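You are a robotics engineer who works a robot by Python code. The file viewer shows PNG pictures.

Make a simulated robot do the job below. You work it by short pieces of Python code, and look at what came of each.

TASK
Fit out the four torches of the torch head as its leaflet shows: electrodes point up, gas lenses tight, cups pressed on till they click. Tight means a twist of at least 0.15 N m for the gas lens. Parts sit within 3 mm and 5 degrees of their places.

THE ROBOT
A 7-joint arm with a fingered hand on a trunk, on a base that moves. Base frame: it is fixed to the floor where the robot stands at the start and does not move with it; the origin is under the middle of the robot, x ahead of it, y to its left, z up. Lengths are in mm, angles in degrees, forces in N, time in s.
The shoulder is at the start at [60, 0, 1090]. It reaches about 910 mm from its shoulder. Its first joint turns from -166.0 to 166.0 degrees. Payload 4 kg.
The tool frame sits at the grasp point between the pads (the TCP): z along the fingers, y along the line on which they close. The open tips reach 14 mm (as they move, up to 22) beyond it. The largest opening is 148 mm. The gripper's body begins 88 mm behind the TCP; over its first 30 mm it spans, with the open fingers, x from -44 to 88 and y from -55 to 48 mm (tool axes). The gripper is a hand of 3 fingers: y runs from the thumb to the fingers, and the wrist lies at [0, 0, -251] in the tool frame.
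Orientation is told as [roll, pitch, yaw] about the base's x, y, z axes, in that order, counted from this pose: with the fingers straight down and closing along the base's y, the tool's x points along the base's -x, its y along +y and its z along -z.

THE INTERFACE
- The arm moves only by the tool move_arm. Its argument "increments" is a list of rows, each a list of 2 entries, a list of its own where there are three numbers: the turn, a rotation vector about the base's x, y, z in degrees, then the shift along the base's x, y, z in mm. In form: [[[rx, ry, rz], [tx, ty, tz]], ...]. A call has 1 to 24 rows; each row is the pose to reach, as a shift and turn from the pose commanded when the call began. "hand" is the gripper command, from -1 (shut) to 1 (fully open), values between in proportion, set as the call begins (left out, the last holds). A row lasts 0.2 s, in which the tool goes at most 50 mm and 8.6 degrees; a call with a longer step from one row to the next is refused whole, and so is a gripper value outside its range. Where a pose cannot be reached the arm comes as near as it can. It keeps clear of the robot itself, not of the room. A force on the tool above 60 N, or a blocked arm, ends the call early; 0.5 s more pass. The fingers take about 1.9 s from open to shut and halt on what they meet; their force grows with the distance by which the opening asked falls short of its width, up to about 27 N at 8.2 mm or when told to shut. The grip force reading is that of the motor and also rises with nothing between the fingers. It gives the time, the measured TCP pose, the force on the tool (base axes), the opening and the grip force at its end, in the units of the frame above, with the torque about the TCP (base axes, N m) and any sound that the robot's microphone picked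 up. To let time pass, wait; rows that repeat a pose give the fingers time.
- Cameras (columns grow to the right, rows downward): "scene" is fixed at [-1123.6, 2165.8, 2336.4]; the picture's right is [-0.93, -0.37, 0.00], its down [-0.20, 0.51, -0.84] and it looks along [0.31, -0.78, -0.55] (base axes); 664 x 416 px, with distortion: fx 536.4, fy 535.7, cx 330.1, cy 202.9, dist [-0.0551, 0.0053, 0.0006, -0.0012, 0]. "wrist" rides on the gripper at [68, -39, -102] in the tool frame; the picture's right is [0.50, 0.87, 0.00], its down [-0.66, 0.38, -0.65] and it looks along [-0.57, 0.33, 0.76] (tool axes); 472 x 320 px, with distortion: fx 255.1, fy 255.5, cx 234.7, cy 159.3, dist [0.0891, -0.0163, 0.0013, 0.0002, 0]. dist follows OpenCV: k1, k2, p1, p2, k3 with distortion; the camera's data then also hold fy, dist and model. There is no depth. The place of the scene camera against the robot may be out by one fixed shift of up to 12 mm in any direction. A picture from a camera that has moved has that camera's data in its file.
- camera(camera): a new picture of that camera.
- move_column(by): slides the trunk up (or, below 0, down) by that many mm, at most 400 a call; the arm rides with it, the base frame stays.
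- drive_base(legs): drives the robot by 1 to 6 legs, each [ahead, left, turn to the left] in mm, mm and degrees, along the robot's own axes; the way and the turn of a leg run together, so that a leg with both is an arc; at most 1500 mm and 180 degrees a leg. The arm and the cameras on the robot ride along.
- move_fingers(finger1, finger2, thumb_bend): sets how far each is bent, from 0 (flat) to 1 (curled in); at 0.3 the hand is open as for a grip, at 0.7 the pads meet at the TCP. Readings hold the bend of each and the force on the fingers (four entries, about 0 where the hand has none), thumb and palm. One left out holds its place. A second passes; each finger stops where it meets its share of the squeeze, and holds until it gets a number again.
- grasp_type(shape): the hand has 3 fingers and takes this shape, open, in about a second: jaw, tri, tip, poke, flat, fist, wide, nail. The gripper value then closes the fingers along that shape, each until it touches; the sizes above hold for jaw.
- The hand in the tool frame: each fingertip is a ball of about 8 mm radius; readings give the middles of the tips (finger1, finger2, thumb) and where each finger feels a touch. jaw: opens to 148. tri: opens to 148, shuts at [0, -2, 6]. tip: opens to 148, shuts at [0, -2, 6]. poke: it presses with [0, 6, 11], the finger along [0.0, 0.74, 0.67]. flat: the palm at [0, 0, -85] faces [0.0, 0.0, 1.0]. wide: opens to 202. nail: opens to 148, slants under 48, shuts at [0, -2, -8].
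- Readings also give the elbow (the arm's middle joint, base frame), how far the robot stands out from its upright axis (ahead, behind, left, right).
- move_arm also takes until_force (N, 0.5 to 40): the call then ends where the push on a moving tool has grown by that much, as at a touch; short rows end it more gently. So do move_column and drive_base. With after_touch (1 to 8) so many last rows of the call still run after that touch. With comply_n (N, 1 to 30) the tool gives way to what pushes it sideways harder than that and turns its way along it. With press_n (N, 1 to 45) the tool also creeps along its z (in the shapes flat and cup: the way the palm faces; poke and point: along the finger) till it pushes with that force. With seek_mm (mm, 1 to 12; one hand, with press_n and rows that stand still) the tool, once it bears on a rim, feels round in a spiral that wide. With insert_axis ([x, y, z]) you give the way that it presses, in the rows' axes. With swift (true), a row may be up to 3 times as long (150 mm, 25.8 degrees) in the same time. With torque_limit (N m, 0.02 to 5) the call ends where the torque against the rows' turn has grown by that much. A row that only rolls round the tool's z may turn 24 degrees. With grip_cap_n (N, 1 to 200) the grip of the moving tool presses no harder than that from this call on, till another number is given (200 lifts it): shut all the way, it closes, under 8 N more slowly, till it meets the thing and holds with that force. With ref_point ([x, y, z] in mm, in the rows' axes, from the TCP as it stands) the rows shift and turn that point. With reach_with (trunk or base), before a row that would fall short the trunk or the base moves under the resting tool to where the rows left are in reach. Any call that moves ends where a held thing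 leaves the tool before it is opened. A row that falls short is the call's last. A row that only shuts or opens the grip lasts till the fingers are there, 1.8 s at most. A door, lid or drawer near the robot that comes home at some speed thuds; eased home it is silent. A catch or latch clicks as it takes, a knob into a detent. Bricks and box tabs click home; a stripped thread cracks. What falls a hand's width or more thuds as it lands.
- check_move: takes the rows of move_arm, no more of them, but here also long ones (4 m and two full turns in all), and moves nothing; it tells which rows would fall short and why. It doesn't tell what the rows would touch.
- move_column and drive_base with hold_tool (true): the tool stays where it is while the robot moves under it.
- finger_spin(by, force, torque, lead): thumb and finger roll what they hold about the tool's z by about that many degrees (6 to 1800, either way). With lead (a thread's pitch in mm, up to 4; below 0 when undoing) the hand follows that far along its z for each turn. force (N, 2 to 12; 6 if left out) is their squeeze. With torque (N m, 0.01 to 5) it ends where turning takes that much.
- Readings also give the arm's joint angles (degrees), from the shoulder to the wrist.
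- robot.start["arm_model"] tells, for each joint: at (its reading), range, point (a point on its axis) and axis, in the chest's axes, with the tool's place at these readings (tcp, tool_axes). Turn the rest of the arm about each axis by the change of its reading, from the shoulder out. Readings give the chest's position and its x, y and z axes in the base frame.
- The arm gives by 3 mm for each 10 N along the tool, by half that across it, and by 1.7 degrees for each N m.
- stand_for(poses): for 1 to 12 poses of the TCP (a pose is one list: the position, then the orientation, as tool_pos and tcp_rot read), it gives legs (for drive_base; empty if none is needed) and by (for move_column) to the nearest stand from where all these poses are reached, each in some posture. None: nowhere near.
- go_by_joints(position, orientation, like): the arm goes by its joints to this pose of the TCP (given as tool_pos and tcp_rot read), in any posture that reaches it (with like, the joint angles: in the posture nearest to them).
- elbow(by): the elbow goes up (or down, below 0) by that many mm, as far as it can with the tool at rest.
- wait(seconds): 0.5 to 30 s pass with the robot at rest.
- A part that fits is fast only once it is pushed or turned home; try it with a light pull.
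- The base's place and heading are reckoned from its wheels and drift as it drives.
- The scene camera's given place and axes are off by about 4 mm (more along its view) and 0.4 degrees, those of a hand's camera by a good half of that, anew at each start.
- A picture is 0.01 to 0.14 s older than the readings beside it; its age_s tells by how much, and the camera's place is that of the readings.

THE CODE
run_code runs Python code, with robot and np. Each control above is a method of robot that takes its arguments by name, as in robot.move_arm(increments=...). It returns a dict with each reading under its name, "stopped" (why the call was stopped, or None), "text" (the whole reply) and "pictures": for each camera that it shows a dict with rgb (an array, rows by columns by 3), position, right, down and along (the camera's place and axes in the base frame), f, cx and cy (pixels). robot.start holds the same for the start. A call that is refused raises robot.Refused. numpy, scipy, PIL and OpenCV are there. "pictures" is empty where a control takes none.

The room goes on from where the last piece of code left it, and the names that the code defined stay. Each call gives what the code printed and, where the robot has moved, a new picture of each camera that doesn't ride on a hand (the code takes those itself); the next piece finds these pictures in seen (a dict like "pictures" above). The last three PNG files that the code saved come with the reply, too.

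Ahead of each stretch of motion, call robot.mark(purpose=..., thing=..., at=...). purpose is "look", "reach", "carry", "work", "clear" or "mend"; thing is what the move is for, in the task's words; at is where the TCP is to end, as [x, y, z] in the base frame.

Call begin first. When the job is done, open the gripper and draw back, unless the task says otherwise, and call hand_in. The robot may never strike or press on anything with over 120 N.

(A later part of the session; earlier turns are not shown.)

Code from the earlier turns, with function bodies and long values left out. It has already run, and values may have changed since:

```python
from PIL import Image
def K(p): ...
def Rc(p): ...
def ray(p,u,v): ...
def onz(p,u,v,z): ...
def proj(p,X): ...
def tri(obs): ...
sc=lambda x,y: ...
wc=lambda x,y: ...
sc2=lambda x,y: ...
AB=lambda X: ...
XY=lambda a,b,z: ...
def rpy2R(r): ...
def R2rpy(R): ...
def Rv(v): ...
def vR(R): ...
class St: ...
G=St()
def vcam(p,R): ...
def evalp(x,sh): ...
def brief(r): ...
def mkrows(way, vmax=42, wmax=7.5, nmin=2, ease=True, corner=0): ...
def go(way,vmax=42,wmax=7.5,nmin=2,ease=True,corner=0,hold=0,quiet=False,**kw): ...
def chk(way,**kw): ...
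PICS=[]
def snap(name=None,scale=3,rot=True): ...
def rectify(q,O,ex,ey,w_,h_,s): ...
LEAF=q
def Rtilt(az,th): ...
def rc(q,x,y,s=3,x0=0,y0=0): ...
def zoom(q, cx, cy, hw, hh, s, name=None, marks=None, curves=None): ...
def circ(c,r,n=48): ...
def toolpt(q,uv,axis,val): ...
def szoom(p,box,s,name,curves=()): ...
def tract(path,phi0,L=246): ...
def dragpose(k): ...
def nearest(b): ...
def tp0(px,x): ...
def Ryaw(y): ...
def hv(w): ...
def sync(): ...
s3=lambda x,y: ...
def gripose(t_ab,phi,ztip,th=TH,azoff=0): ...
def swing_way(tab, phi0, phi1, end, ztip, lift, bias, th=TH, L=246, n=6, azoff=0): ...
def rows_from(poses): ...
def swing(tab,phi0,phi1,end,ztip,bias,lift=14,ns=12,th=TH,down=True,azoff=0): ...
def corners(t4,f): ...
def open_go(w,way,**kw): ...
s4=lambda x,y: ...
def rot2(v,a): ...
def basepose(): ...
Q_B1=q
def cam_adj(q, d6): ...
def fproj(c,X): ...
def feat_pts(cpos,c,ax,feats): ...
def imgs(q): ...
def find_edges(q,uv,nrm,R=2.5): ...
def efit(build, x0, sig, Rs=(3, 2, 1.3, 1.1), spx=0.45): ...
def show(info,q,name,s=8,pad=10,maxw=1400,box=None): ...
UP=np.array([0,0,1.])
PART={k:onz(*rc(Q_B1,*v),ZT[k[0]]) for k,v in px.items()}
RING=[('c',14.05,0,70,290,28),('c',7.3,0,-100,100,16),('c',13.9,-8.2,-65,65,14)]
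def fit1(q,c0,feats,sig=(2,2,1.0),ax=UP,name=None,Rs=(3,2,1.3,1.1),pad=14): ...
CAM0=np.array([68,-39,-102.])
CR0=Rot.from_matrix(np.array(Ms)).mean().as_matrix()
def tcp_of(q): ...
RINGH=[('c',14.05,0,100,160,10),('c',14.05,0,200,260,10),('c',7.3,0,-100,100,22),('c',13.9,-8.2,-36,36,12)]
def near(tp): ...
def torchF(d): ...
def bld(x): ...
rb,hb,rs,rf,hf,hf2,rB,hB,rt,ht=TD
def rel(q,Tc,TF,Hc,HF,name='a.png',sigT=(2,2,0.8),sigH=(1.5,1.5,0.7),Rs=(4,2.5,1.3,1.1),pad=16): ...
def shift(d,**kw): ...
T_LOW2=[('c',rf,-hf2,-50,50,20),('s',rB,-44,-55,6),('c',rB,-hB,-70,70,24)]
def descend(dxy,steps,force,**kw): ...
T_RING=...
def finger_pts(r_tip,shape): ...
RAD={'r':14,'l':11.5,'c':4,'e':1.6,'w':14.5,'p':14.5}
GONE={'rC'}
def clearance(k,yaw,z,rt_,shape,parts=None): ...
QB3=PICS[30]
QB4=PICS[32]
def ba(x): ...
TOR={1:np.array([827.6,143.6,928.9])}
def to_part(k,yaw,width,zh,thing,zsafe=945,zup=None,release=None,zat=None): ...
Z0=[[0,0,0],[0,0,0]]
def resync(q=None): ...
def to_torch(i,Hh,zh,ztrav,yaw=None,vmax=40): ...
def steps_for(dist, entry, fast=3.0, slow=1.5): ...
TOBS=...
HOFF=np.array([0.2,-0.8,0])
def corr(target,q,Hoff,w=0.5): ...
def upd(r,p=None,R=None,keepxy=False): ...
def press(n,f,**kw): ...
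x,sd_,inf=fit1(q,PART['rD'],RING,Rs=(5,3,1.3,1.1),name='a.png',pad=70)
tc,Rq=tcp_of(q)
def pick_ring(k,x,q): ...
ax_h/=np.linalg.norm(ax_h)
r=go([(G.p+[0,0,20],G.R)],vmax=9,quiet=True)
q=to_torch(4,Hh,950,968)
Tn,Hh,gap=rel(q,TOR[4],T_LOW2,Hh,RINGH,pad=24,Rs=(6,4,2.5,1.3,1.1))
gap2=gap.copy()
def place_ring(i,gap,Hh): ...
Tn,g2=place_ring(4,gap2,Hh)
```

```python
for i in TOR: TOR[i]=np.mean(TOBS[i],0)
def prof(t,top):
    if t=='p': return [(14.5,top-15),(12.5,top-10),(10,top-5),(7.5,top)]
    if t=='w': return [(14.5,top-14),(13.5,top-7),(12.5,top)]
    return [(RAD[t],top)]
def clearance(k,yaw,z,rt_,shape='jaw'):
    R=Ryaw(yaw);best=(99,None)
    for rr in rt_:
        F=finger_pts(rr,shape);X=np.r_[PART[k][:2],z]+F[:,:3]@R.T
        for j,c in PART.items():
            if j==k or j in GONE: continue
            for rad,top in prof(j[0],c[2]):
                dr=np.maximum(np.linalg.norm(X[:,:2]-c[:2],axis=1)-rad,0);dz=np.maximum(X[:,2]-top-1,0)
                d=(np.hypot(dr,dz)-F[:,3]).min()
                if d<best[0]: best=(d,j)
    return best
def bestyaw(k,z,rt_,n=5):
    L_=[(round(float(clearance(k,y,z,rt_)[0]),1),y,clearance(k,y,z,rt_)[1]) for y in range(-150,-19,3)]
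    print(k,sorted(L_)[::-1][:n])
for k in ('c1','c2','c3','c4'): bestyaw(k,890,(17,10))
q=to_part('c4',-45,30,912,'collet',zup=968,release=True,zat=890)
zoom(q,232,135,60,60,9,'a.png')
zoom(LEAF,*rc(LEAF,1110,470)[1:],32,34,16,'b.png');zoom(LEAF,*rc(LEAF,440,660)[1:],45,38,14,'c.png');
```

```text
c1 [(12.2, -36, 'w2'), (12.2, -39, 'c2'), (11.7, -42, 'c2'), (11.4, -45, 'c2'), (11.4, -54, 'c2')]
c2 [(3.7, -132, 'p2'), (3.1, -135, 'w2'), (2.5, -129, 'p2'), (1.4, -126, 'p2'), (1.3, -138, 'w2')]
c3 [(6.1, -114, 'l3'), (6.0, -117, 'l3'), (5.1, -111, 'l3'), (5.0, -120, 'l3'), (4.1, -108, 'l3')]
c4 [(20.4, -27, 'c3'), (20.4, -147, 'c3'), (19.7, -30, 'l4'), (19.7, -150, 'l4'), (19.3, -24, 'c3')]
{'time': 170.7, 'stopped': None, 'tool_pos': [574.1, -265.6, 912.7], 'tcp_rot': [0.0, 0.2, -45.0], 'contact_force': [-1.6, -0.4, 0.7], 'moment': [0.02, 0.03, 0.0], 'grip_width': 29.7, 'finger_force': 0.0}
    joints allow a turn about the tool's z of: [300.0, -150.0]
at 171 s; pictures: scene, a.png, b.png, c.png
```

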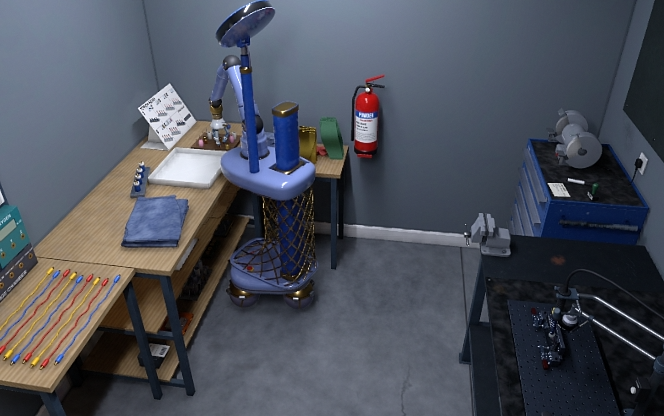

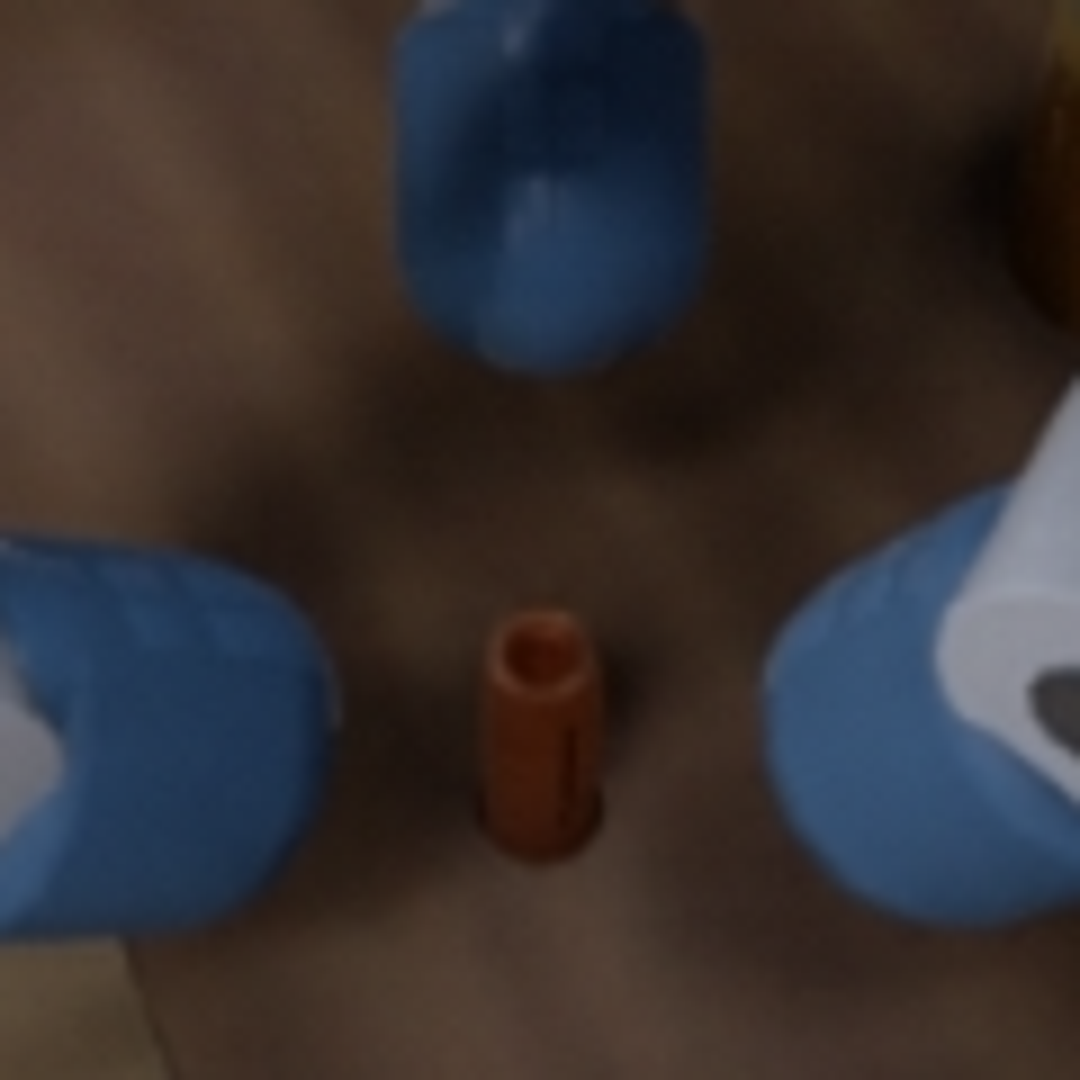

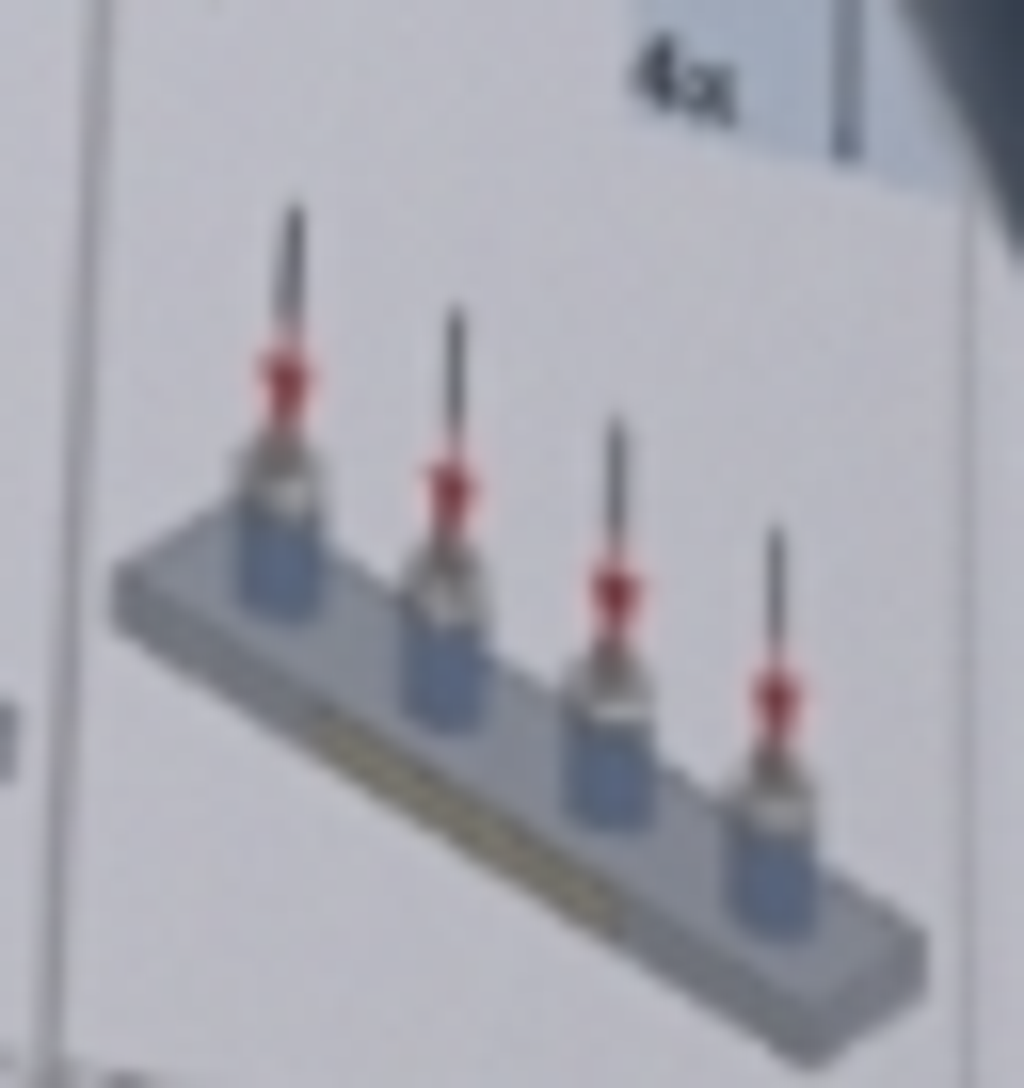

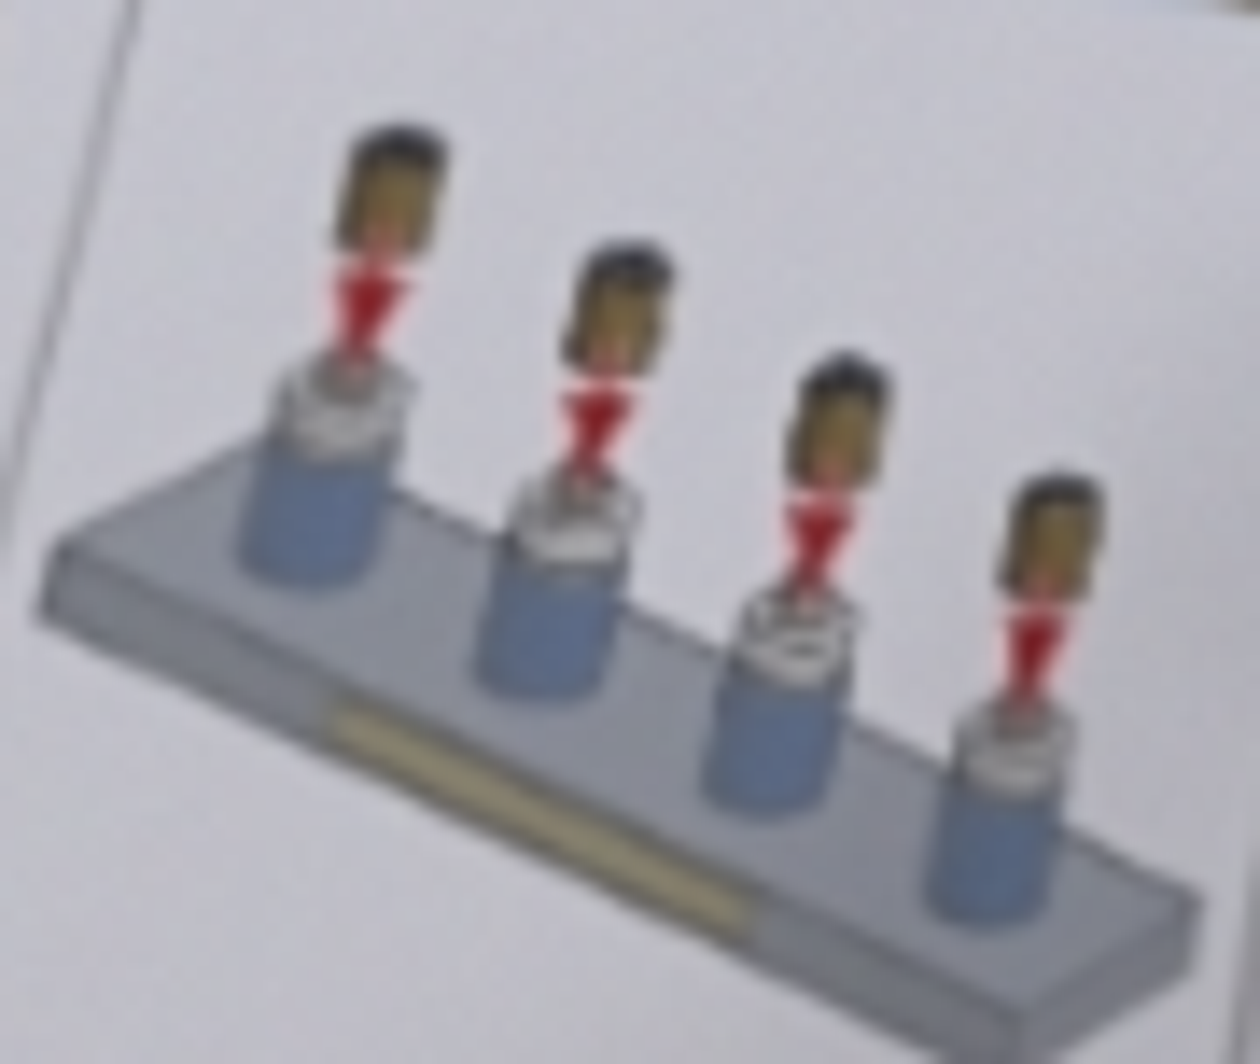

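```python
def colF(d):
    rtop,rbore,rs_,hbd=d
    return [('c',rtop,0,95,265,12),('s',rs_,-5,-17,8),('c',rs_,-hbd,-65,65,10)]
views=[(q,'c4'),(QB3,'c3'),(QB3,'c2'),(QB4,'c3'),(QB4,'c2'),(Q_B1,'c4')]
def bld(x): return [(q_,q_,x[4+3*i:7+3*i],UP,colF(x[:4])) for i,(q_,k) in enumerate(views)]
x,sd_,inf=efit(bld,np.r_[3.1,2,3.8,19.5,np.concatenate([PART[k] for _,k in views])],np.r_[.5,.5,.5,1.5,np.tile([2,2,.8],len(views))],Rs=(3,2,1.3,1.1))
print(x[:4],sd_[:4],inf['rms']);print(x[4:].reshape(-1,3)); CD=x[:4].copy(); xc=x[4:7].copy()
show(inf,q,'a.png',s=16);show(inf,QB3,'b.png',s=12); print(G.p,tcp_of(q)[0])
szoom(seen['scene'],(120,150,170,205),18,'c.png')
```

```text
[ 2.48  2.    3.99 20.61] [0.1  0.5  0.04 0.18] 0.35567401354770034
[[ 574.78 -268.1   889.42]
 [ 584.1  -315.35  888.55]
 [ 592.66 -364.7   888.48]
 [ 583.01 -316.24  889.1 ]
 [ 591.59 -365.    889.49]
 [ 575.   -265.28  888.58]]
[ 575.47 -266.52  912.  ] [ 572.12 -266.13  915.02]
at 171 s; pictures: a.png, b.png, c.png
```

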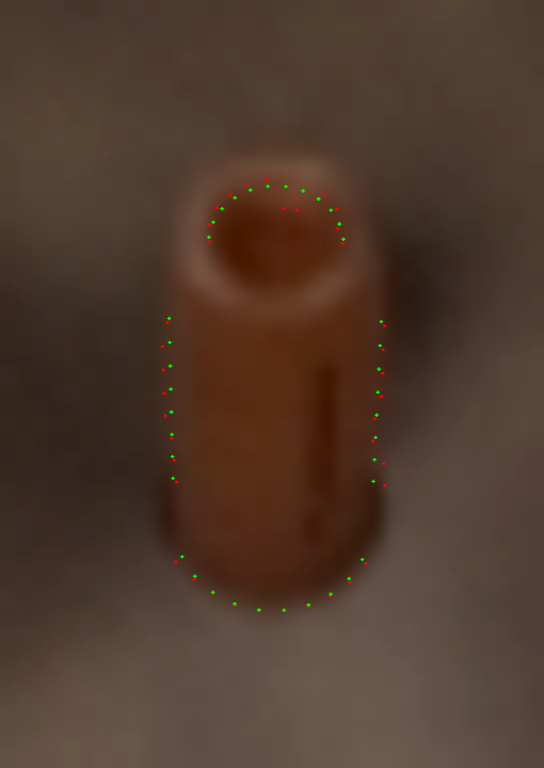

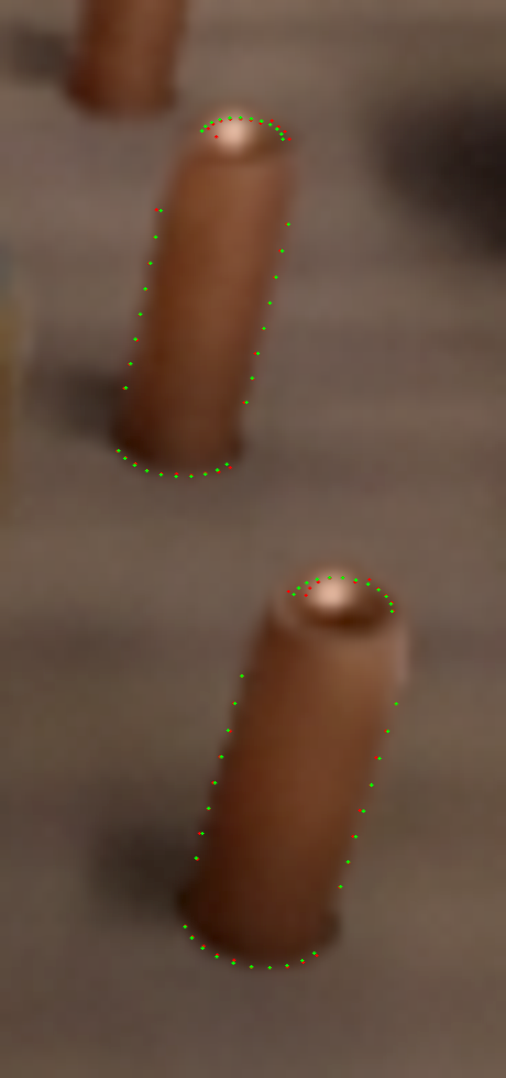

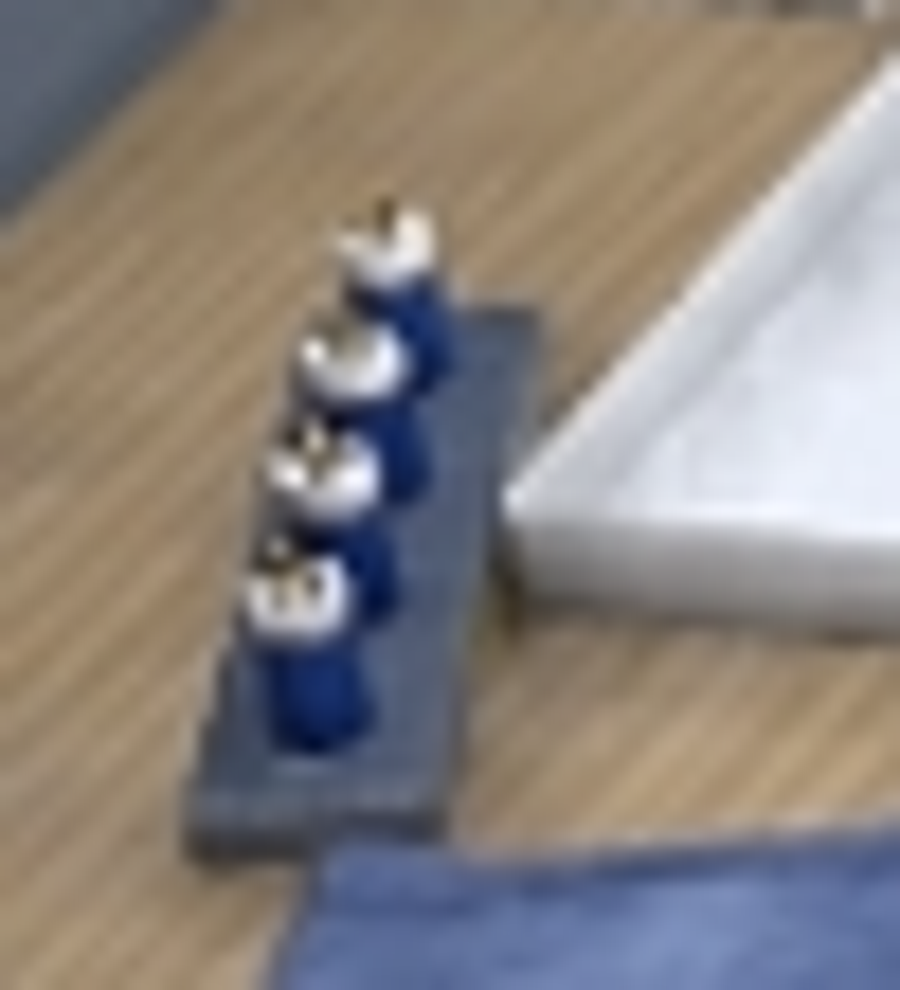

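```python
COL=[('s',4.0,-5,-17,8),('c',4.2,-20.3,-65,65,12),('c',3.2,0.3,110,250,8)]
d=corr(xc,q,HOFF,0.6); d[2]+=1.5
r=go([(G.p+[d[0],d[1],d[2]+12],G.R),(G.p+d,G.R)],vmax=9,hand=hv(20))
q=snap(); x,sd_,inf=fit1(q,xc,COL,Rs=(4,2.5,1.3,1.1),name='a.png',pad=40); tc,Rq=tcp_of(q); print(x,sd_,inf['rms'],Rq.T@(x-tc),G.p,tc,r['fingertips'])
```

```text
{'time': 172.0, 'stopped': None, 'tool_pos': [576.8, -265.5, 889.3], 'tcp_rot': [-0.1, 0.1, -45.0], 'contact_force': [-0.6, 0.0, -0.1], 'moment': [-0.02, 0.0, 0.02], 'grip_width': 20.6, 'finger_force': 0.0}
    joints allow a turn about the tool's z of: [300.0, -150.0]
[ 575.25 -267.53  890.15] [0.43 0.15 0.67] 0.2564557860169819 [-0.61 -0.97  1.22] [ 577.5 -267.9  889.1] [ 575.5  -266.41  891.37] [[15.9, 9.1, 6.1], [-16.0, 9.4, 5.2], [-0.6, -17.4, 6.0]]
at 172 s; pictures: scene, a.png
```

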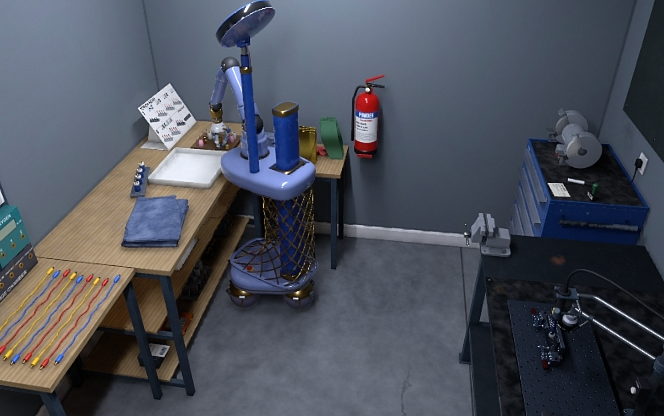

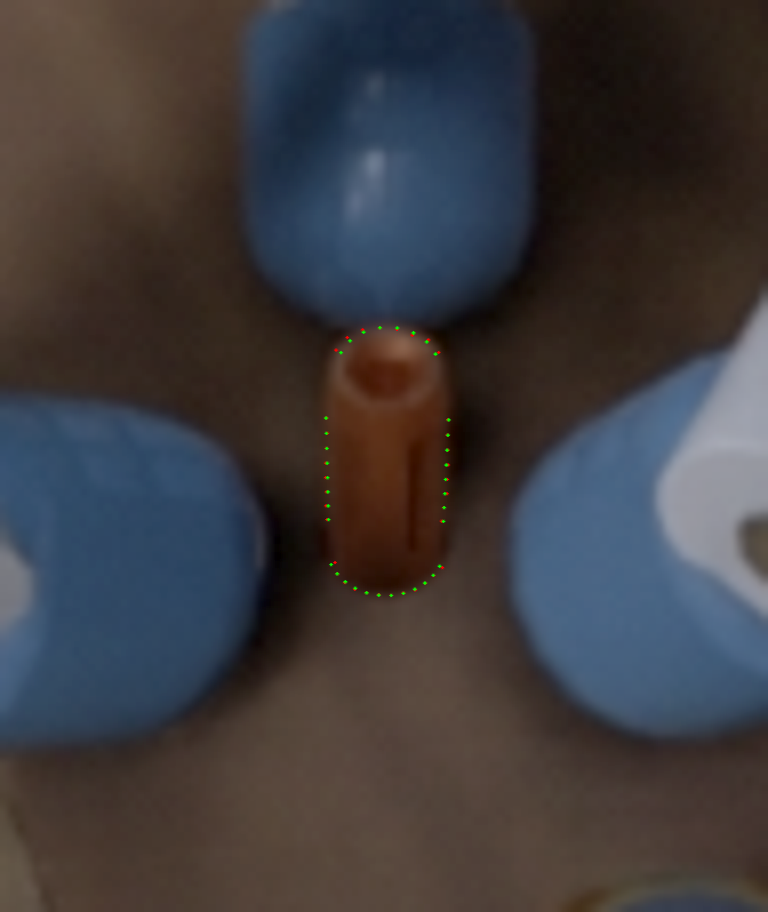

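```python
G.p+=np.array([-1.2,1.5,0.8])
r=robot.move_arm(increments=[Z0]*2,hand=-1,grip_cap_n=6); upd(r,G.p,G.R); brief(r); print(r['finger forces'],r['fingertips'])
GONE.add('c4')
robot.mark(purpose='carry',thing='collet',at=(TOR[1]+[0,0,15]).round().tolist())
r=go([(G.p+[0,0,30],G.R)],vmax=7); print(r['finger forces'],r['fingertips'])
q=snap(); zoom(q,232,135,45,45,12,'a.png');
```

```text
{'time': 173.4, 'stopped': None, 'tool_pos': [576.9, -265.5, 889.3], 'tcp_rot': [-0.1, 0.1, -45.0], 'contact_force': [-1.1, -0.5, 0.0], 'moment': [-0.03, 0.02, -0.01], 'grip_width': 4.4, 'finger_force': 6.4}
    mean force: [-0.12, -0.11, 0.26]
    touch: [[2.9, 3.2, 4.9], [-4.3, 1.6, 5.4], [-0.3, -2.2, 6.1]]
    joints allow a turn about the tool's z of: [300.0, -150.0]
[5.1, 5.3, 0.0, 0.0, 5.1, 0.0] [[8.7, 4.1, 5.1], [-9.9, 4.9, 4.8], [0.3, -8.5, 5.3]]
{'time': 174.9, 'stopped': None, 'tool_pos': [577.8, -266.8, 919.3], 'tcp_rot': [-0.1, 0.1, -45.0], 'contact_force': [-0.5, 0.3, -0.3], 'moment': [0.02, 0.0, 0.02], 'grip_width': 4.3, 'finger_force': 6.4}
    touch: [[2.5, 3.1, 5.4], [-4.0, 2.2, 5.8], [-0.1, -1.9, 5.9]]
    joints allow a turn about the tool's z of: [300.0, -150.0]
[4.9, 5.1, 0.1, 0.1, 4.8, 0.0] [[8.7, 4.1, 5.1], [-9.4, 4.8, 6.1], [0.3, -8.5, 5.3]]
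at 175 s; pictures: scene, a.png
```

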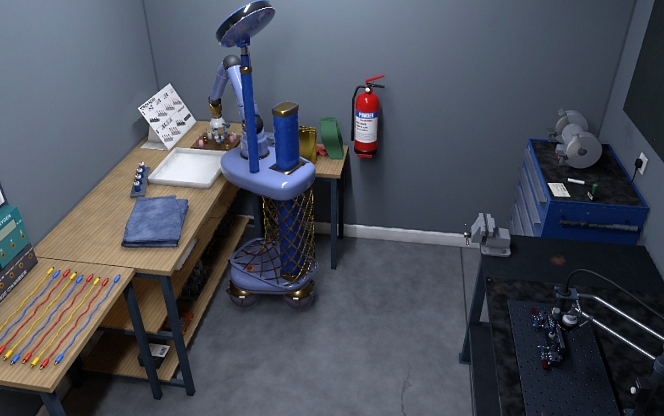

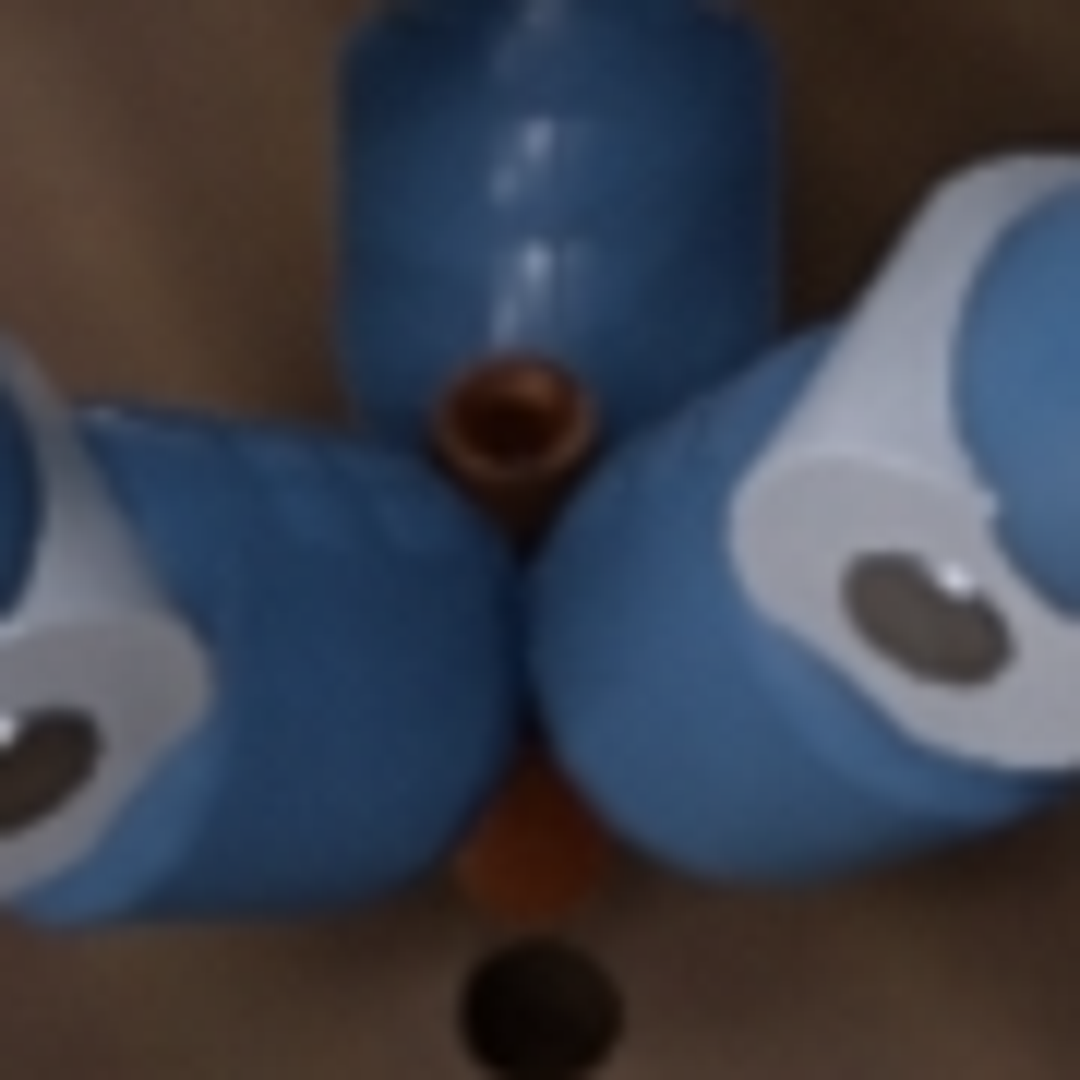

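```python
def tcam(q):
    c={k:q[k] for k in ('f','fy','cx','cy','dist')}; c['position']=CAM0.copy(); c['right'],c['down'],c['along']=CR0; return c
QC1=q
def bld(x):
    F=[('c',x[6],0.0,60,300,20),('c',3.8,-x[5],-75,75,16)]
    return [(q,tcam(q),x[:3],np.array([x[3],x[4],-1.]),F)]
x,sd_,inf=efit(bld,[0,-0.5,1.2,0,0,30,3.3],[1.5,1.5,.5,.02,.02,4,.3],Rs=(3,2,1.3,1.1)); print(x,np.degrees(x[3:5]),sd_,inf['rms']); show(inf,q,'a.png',s=14)
```

```text
[ 0.47 -0.33  1.23  0.    0.01 32.09  3.19] [0.22 0.68] [0.34 0.22 0.48 0.02 0.01 1.11 0.09] 0.41197031036116205
at 175 s; pictures: a.png
```

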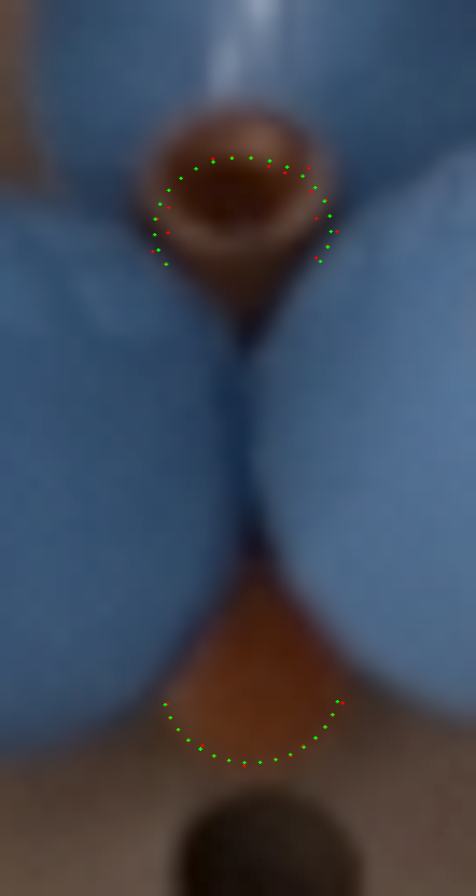

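```python
x,sd_,inf=efit(bld,[-1.4,0.6,0.8,0,0,32,3.4],[1.5,1.5,.5,.02,.02,4,.3],Rs=(2,1.3,1.1)); print(x,np.degrees(x[3:5]),sd_,inf['rms']); a1=show(inf,q,None,s=14,box=(215,105,250,172))
qp=PICS[-2]
def bld2(x):
    F=[('c',x[3],0.0,60,300,20),('s',4.0,-5,-17,8),('c',4.2,-x[4],-65,65,12)]
    return [(qp,tcam(qp),x[:3],np.array([0,0,-1.]),F)]
x2,sd_,inf2=efit(bld2,[-0.6,-1,0.8,3.4,21],[1.5,1.5,.5,.3,1.5],Rs=(2,1.3,1.1)); print(x2); a2=show(inf2,qp,None,s=14,box=(215,105,250,172))
Image.fromarray(np.hstack([a2,a1])).save('a.png')
```

```text
[-1.52  0.58  0.81  0.    0.01 32.54  3.06] [0.2  0.44] [0.35 0.21 0.48 0.02 0.01 1.37 0.07] 0.4207725468311844
[-0.31 -1.07  0.78  3.48 20.21]
at 175 s; pictures: a.png
```

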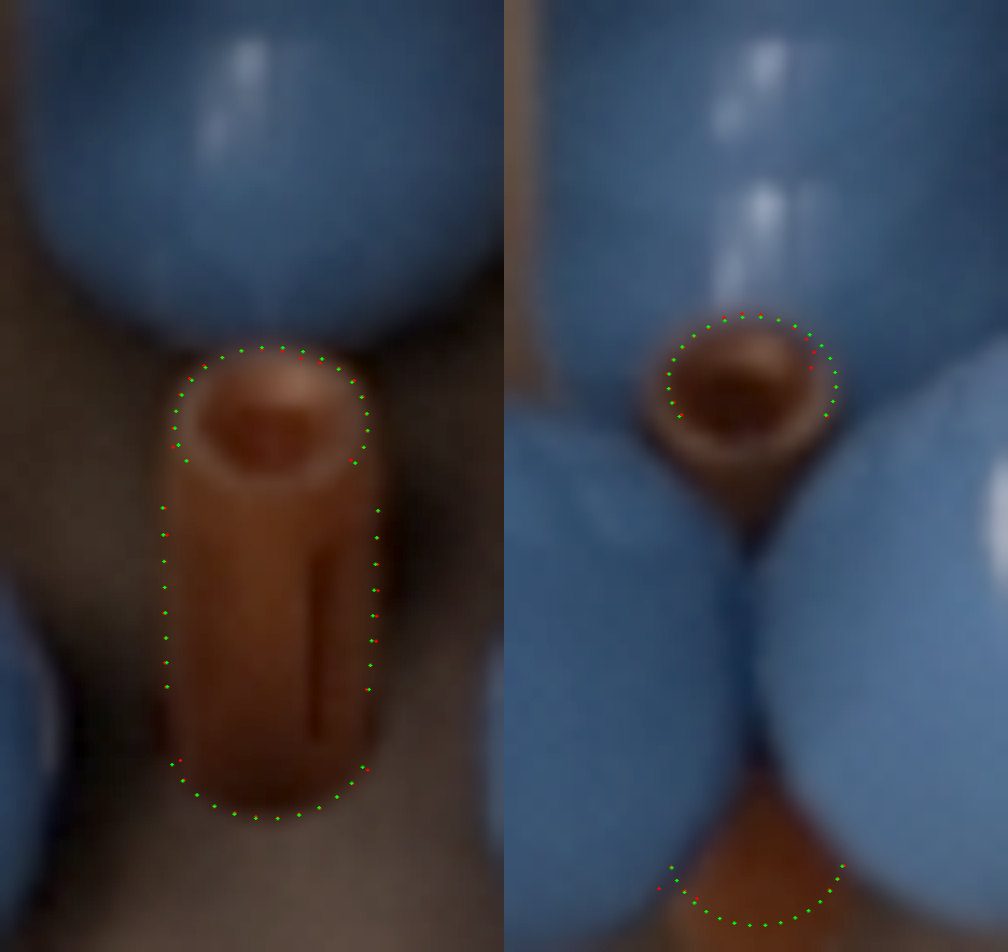

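```python
Hb=np.array([0.3,-0.67,33.4])
q=to_torch(1,Hb,967.5,985); print(G.p,tcp_of(q)[0])
T_STUD=[('c',rb,-hb,-100,100,14),('s',rs,-3,-8,4),('c',rf,-hf2,-40,40,12),('s',rB,-36,-55,8),('c',rB,-hB,-70,70,24)]
Tn,sd_,inf=fit1(q,TOR[1],T_STUD,sig=(2,2,0.8),Rs=(5,3,2,1.3,1.1),name='a.png',pad=34); tc,Rq=tcp_of(q)
print(Tn,sd_,inf['rms'],'gap',Tn-tc-Rq@Hb,'cmd gap',TOR[1]-G.p-G.R@Hb)
```

```text
{'time': 178.6, 'stopped': None, 'tool_pos': [829.5, 141.4, 966.5], 'tcp_rot': [0.0, 0.1, -58.5], 'contact_force': [-0.7, -0.1, 0.0], 'moment': [-0.03, -0.01, -0.01], 'grip_width': 4.3, 'finger_force': 6.0}
    touch: [[3.4, 3.2, 5.4], [-3.9, 3.5, 5.1], [-0.3, -1.7, 5.0]]
    joints allow a turn about the tool's z of: [190.0, -170.0]
[5.2, 5.7, 0.1, 0.0, 4.5, 0.1]
[828.31 143.46 967.5 ] [829.52 142.17 968.2 ]
[827.79 143.22 929.14] [0.18 0.11 0.54] 0.36920303848916036 gap [-0.93  1.09 -5.66] cmd gap [ 0.    0.   -5.06]
at 179 s; pictures: scene, a.png
```

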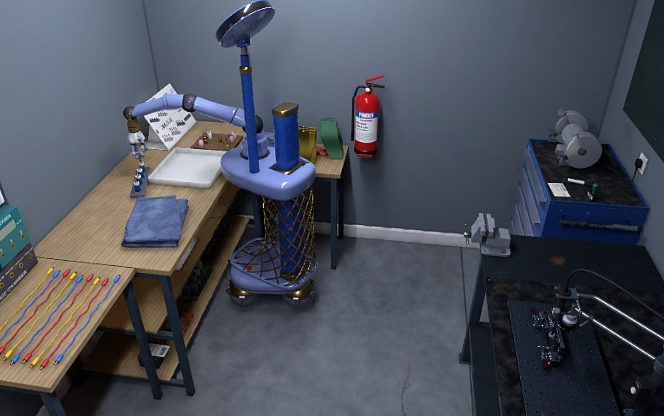

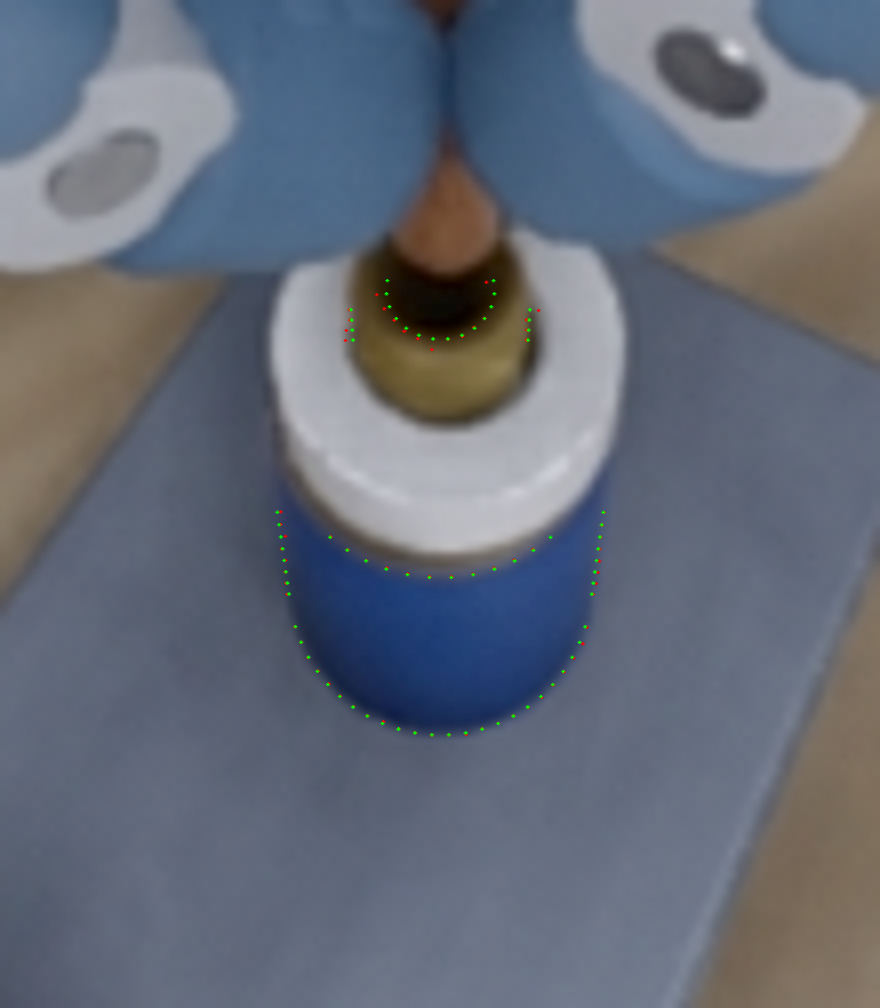

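```python
TOBS[1].append(Tn)
r=go([(G.p+[-0.55,0.65,-4.0],G.R)],vmax=2,ease=False)
q=snap()
Tn,sd_,inf=fit1(q,TOR[1],T_STUD,sig=(2,2,0.8),Rs=(3,2,1.3,1.1),name='a.png',pad=34); tc,Rq=tcp_of(q)
print(Tn,sd_,inf['rms'],'gap',Tn-tc-Rq@Hb,'cmd gap',TOR[1]-G.p-G.R@Hb); gap=Tn-tc-Rq@Hb; TOBS[1].append(Tn)
```

```text
{'time': 179.6, 'stopped': None, 'tool_pos': [829.4, 142.3, 963.0], 'tcp_rot': [0.2, 0.1, -58.5], 'contact_force': [0.4, 0.0, 0.3], 'moment': [0.01, 0.01, 0.02], 'grip_width': 4.3, 'finger_force': 6.0}
    touch: [[3.1, 3.0, 4.8], [-3.5, 2.6, 4.9], [-0.4, -2.3, 6.6]]
    joints allow a turn about the tool's z of: [190.0, -170.0]
[828.22 143.04 930.12] [0.25 0.15 0.59] 0.6642389679989955 gap [ 1.16 -0.6  -0.59] cmd gap [ 0.55 -0.65 -1.06]
at 180 s; pictures: scene, a.png
```

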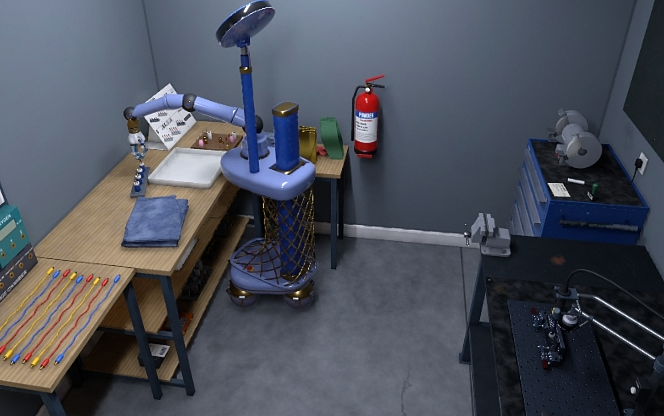

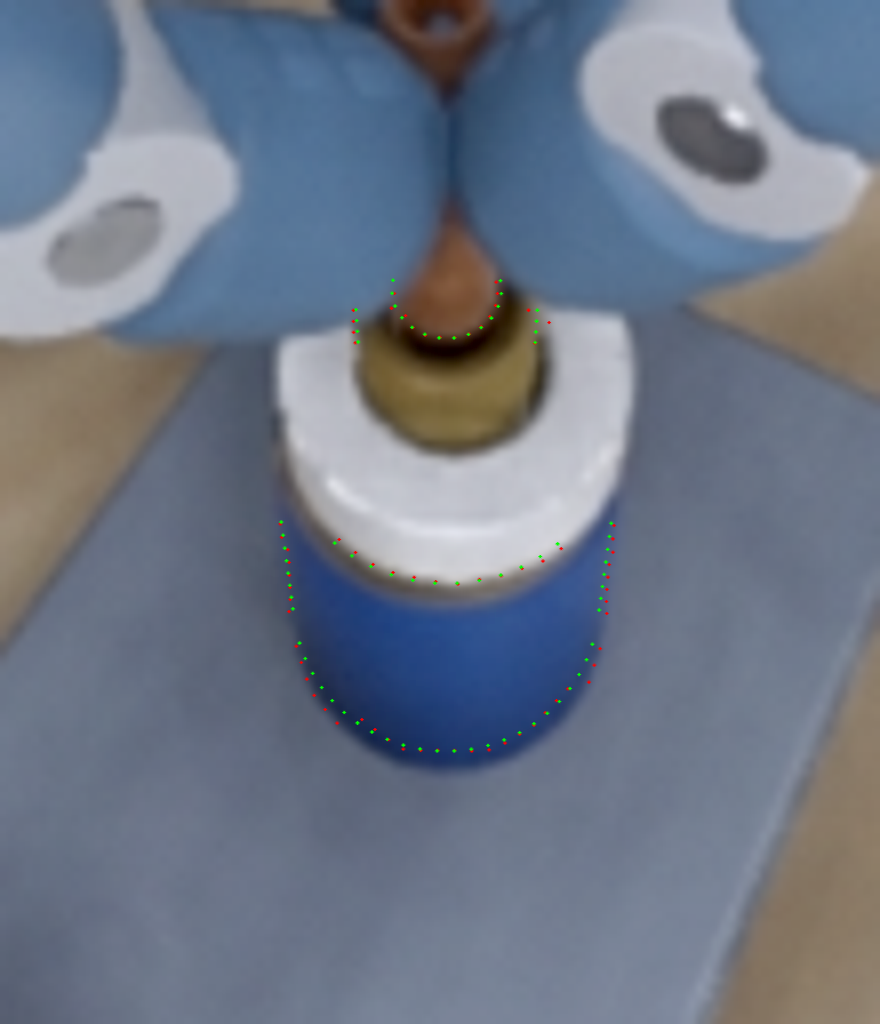

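```python
TOBS[1].pop()
T_BODY=[('s',rB,-40,-55,8),('c',rB,-hB,-70,70,24)]
T_FL=[('c',rf,-hf2,-40,40,12)]
def fitT(q,i,extra=None,name='a.png',pad=34,ztop=None):
    c0=TOR[i].copy()
    x,_,_=efit(lambda x:[(q,q,x,UP,T_BODY)],c0,(2,2,0.5),Rs=(6,4,2.5,1.5))
    F=T_BODY+(T_FL if extra is None else extra)
    x,sd_,inf=efit(lambda y:[(q,q,y,UP,F)],np.r_[x[:2],x[2]],(1.5,1.5,0.7),Rs=(1.3,1.1,1.0))
    if name: show(inf,q,name,pad=pad)
    print('torch',x,sd_,round(inf['rms'],2)); return x
Tn=fitT(q,1); print('gap',Tn-tc-Rq@Hb); gap=Tn-tc-Rq@Hb; TOBS[1].append(Tn)
Tp=fitT(PICS[-2],1,name=None)
```

```text
torch [826.8  143.56 929.28] [0.18 0.13 0.59] 0.2
gap [-0.25 -0.09 -1.43]
torch [827.65 143.2  929.55] [0.18 0.12 0.59] 0.14
at 180 s; pictures: a.png
```

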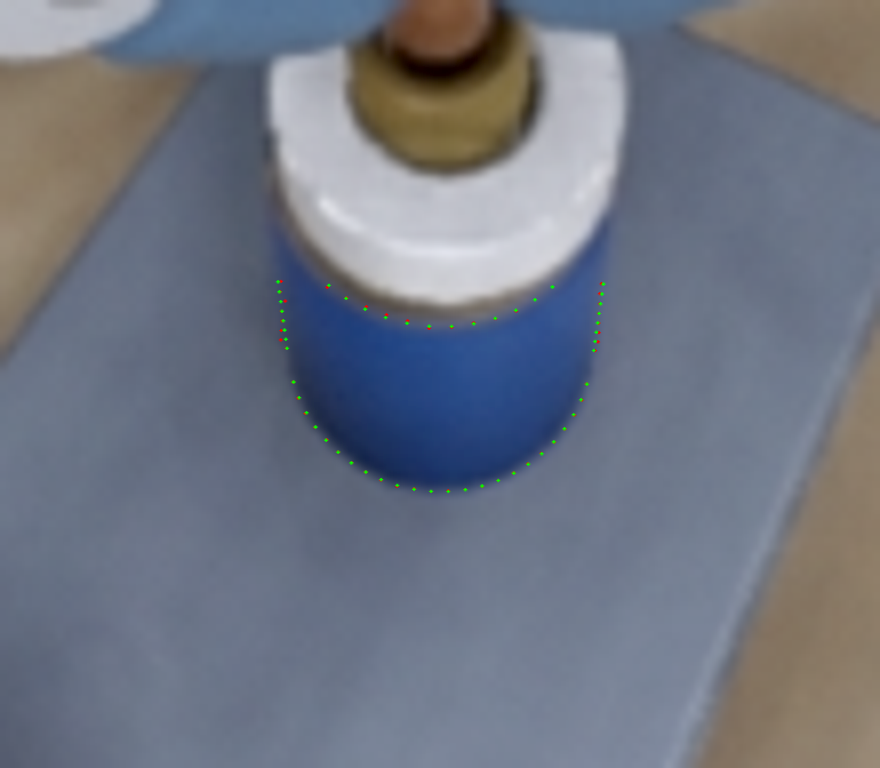

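```python
r=descend([0,0],[1.2,1.2,1.2,1.5,2,2.5,2.5,2.5,2,1.5,1],2.5); print(r['finger forces'],r['fingertips'])
q=snap(); Tn=fitT(q,1,pad=60); tc,Rq=tcp_of(q); print('gap',Tn-tc-Rq@Hb)
```

```text
{'time': 182.0, 'stopped': None, 'tool_pos': [828.4, 143.7, 944.0], 'tcp_rot': [0.2, 0.1, -58.5], 'contact_force': [-1.7, 1.1, 0.6], 'moment': [0.0, 0.01, -0.01], 'grip_width': 4.4, 'finger_force': 6.0}
    touch: [[3.2, 3.8, 5.5], [-4.1, 2.9, 5.1], [-0.5, -1.7, 6.9]]
    joints allow a turn about the tool's z of: [190.0, -180.0]
[5.3, 5.0, 0.0, 0.1, 4.6, 0.0] [[8.7, 4.1, 5.1], [-8.8, 4.6, 5.5], [0.3, -8.5, 5.3]]
torch [828.   143.72 929.58] [0.19 0.13 0.55] 0.18
gap [ 0.29 -0.32 16.63]
at 182 s; pictures: scene, a.png
```

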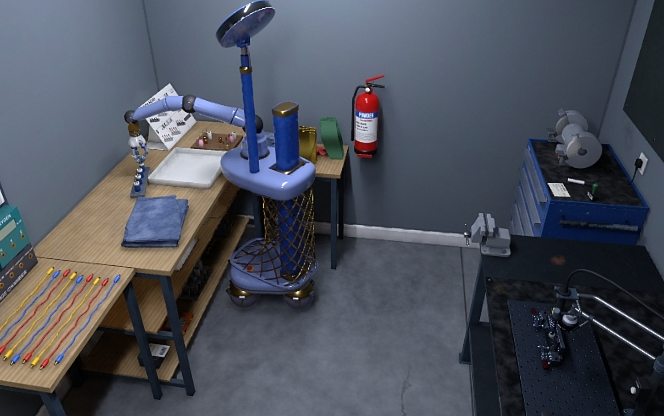

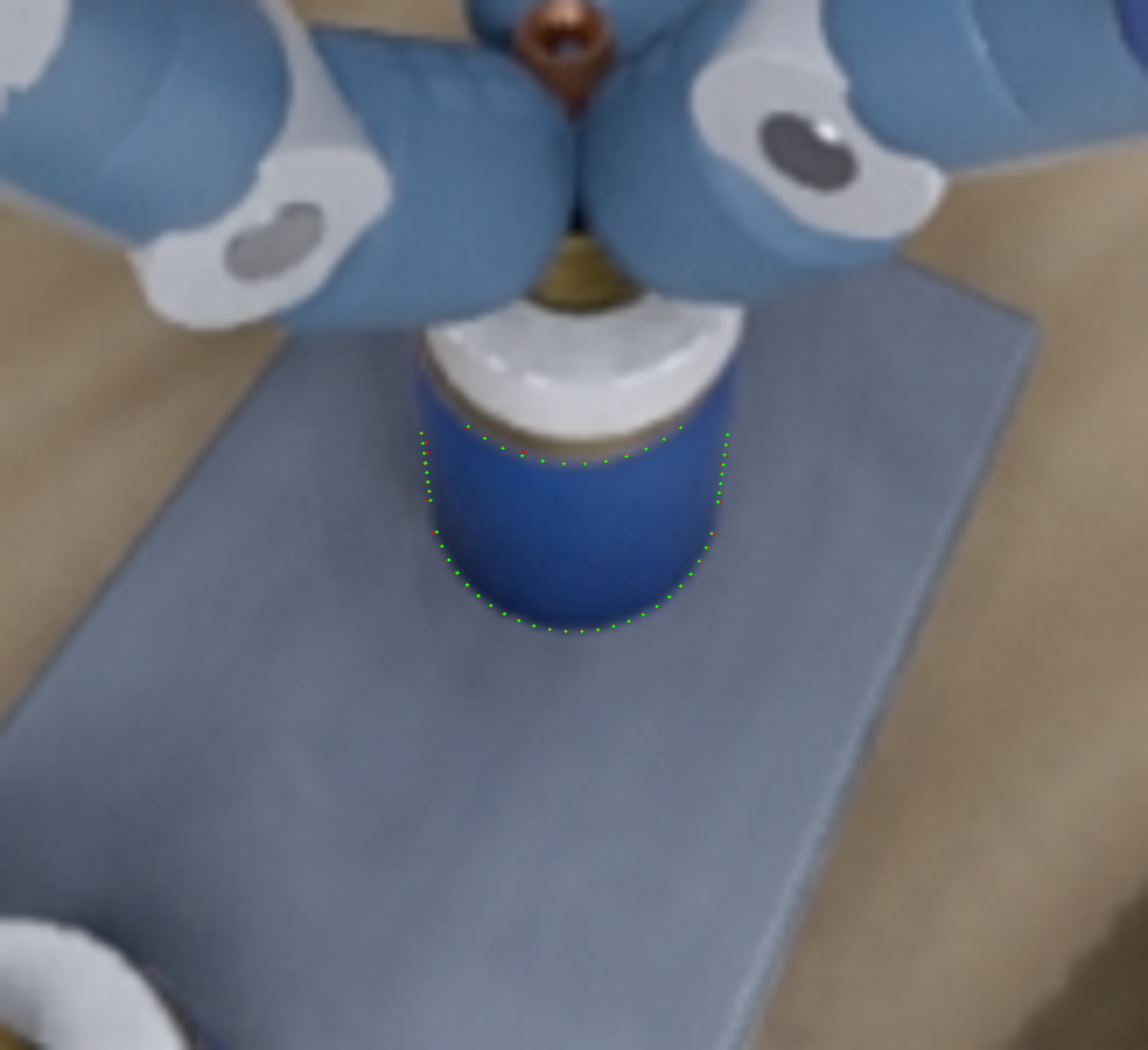

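```python
TOBS[1].append(Tn)
robot.mark(purpose='clear',thing='collet',at=(G.p+[0,0,30]).round().tolist())
r=robot.move_arm(increments=[Z0],hand=hv(20)); upd(r,G.p,G.R); brief(r)
q=snap(); Tn=fitT(q,1,name=None); 
zoom(q,232,130,50,55,10,'a.png',curves=[circ(Tn+[0,0,h],3.3) for h in (5,10,15)]);
```

```text
{'time': 183.3, 'stopped': None, 'tool_pos': [828.7, 143.6, 943.7], 'tcp_rot': [0.2, 0.1, -58.5], 'contact_force': [0.2, 0.5, -0.6], 'moment': [0.03, 0.01, -0.02], 'grip_width': 19.4, 'finger_force': 0.0}
    mean force: [-0.32, 0.1, 0.24]
    joints allow a turn about the tool's z of: [190.0, -180.0]
torch [828.11 143.66 929.33] [0.19 0.13 0.54] 0.18
at 183 s; pictures: scene, a.png
```

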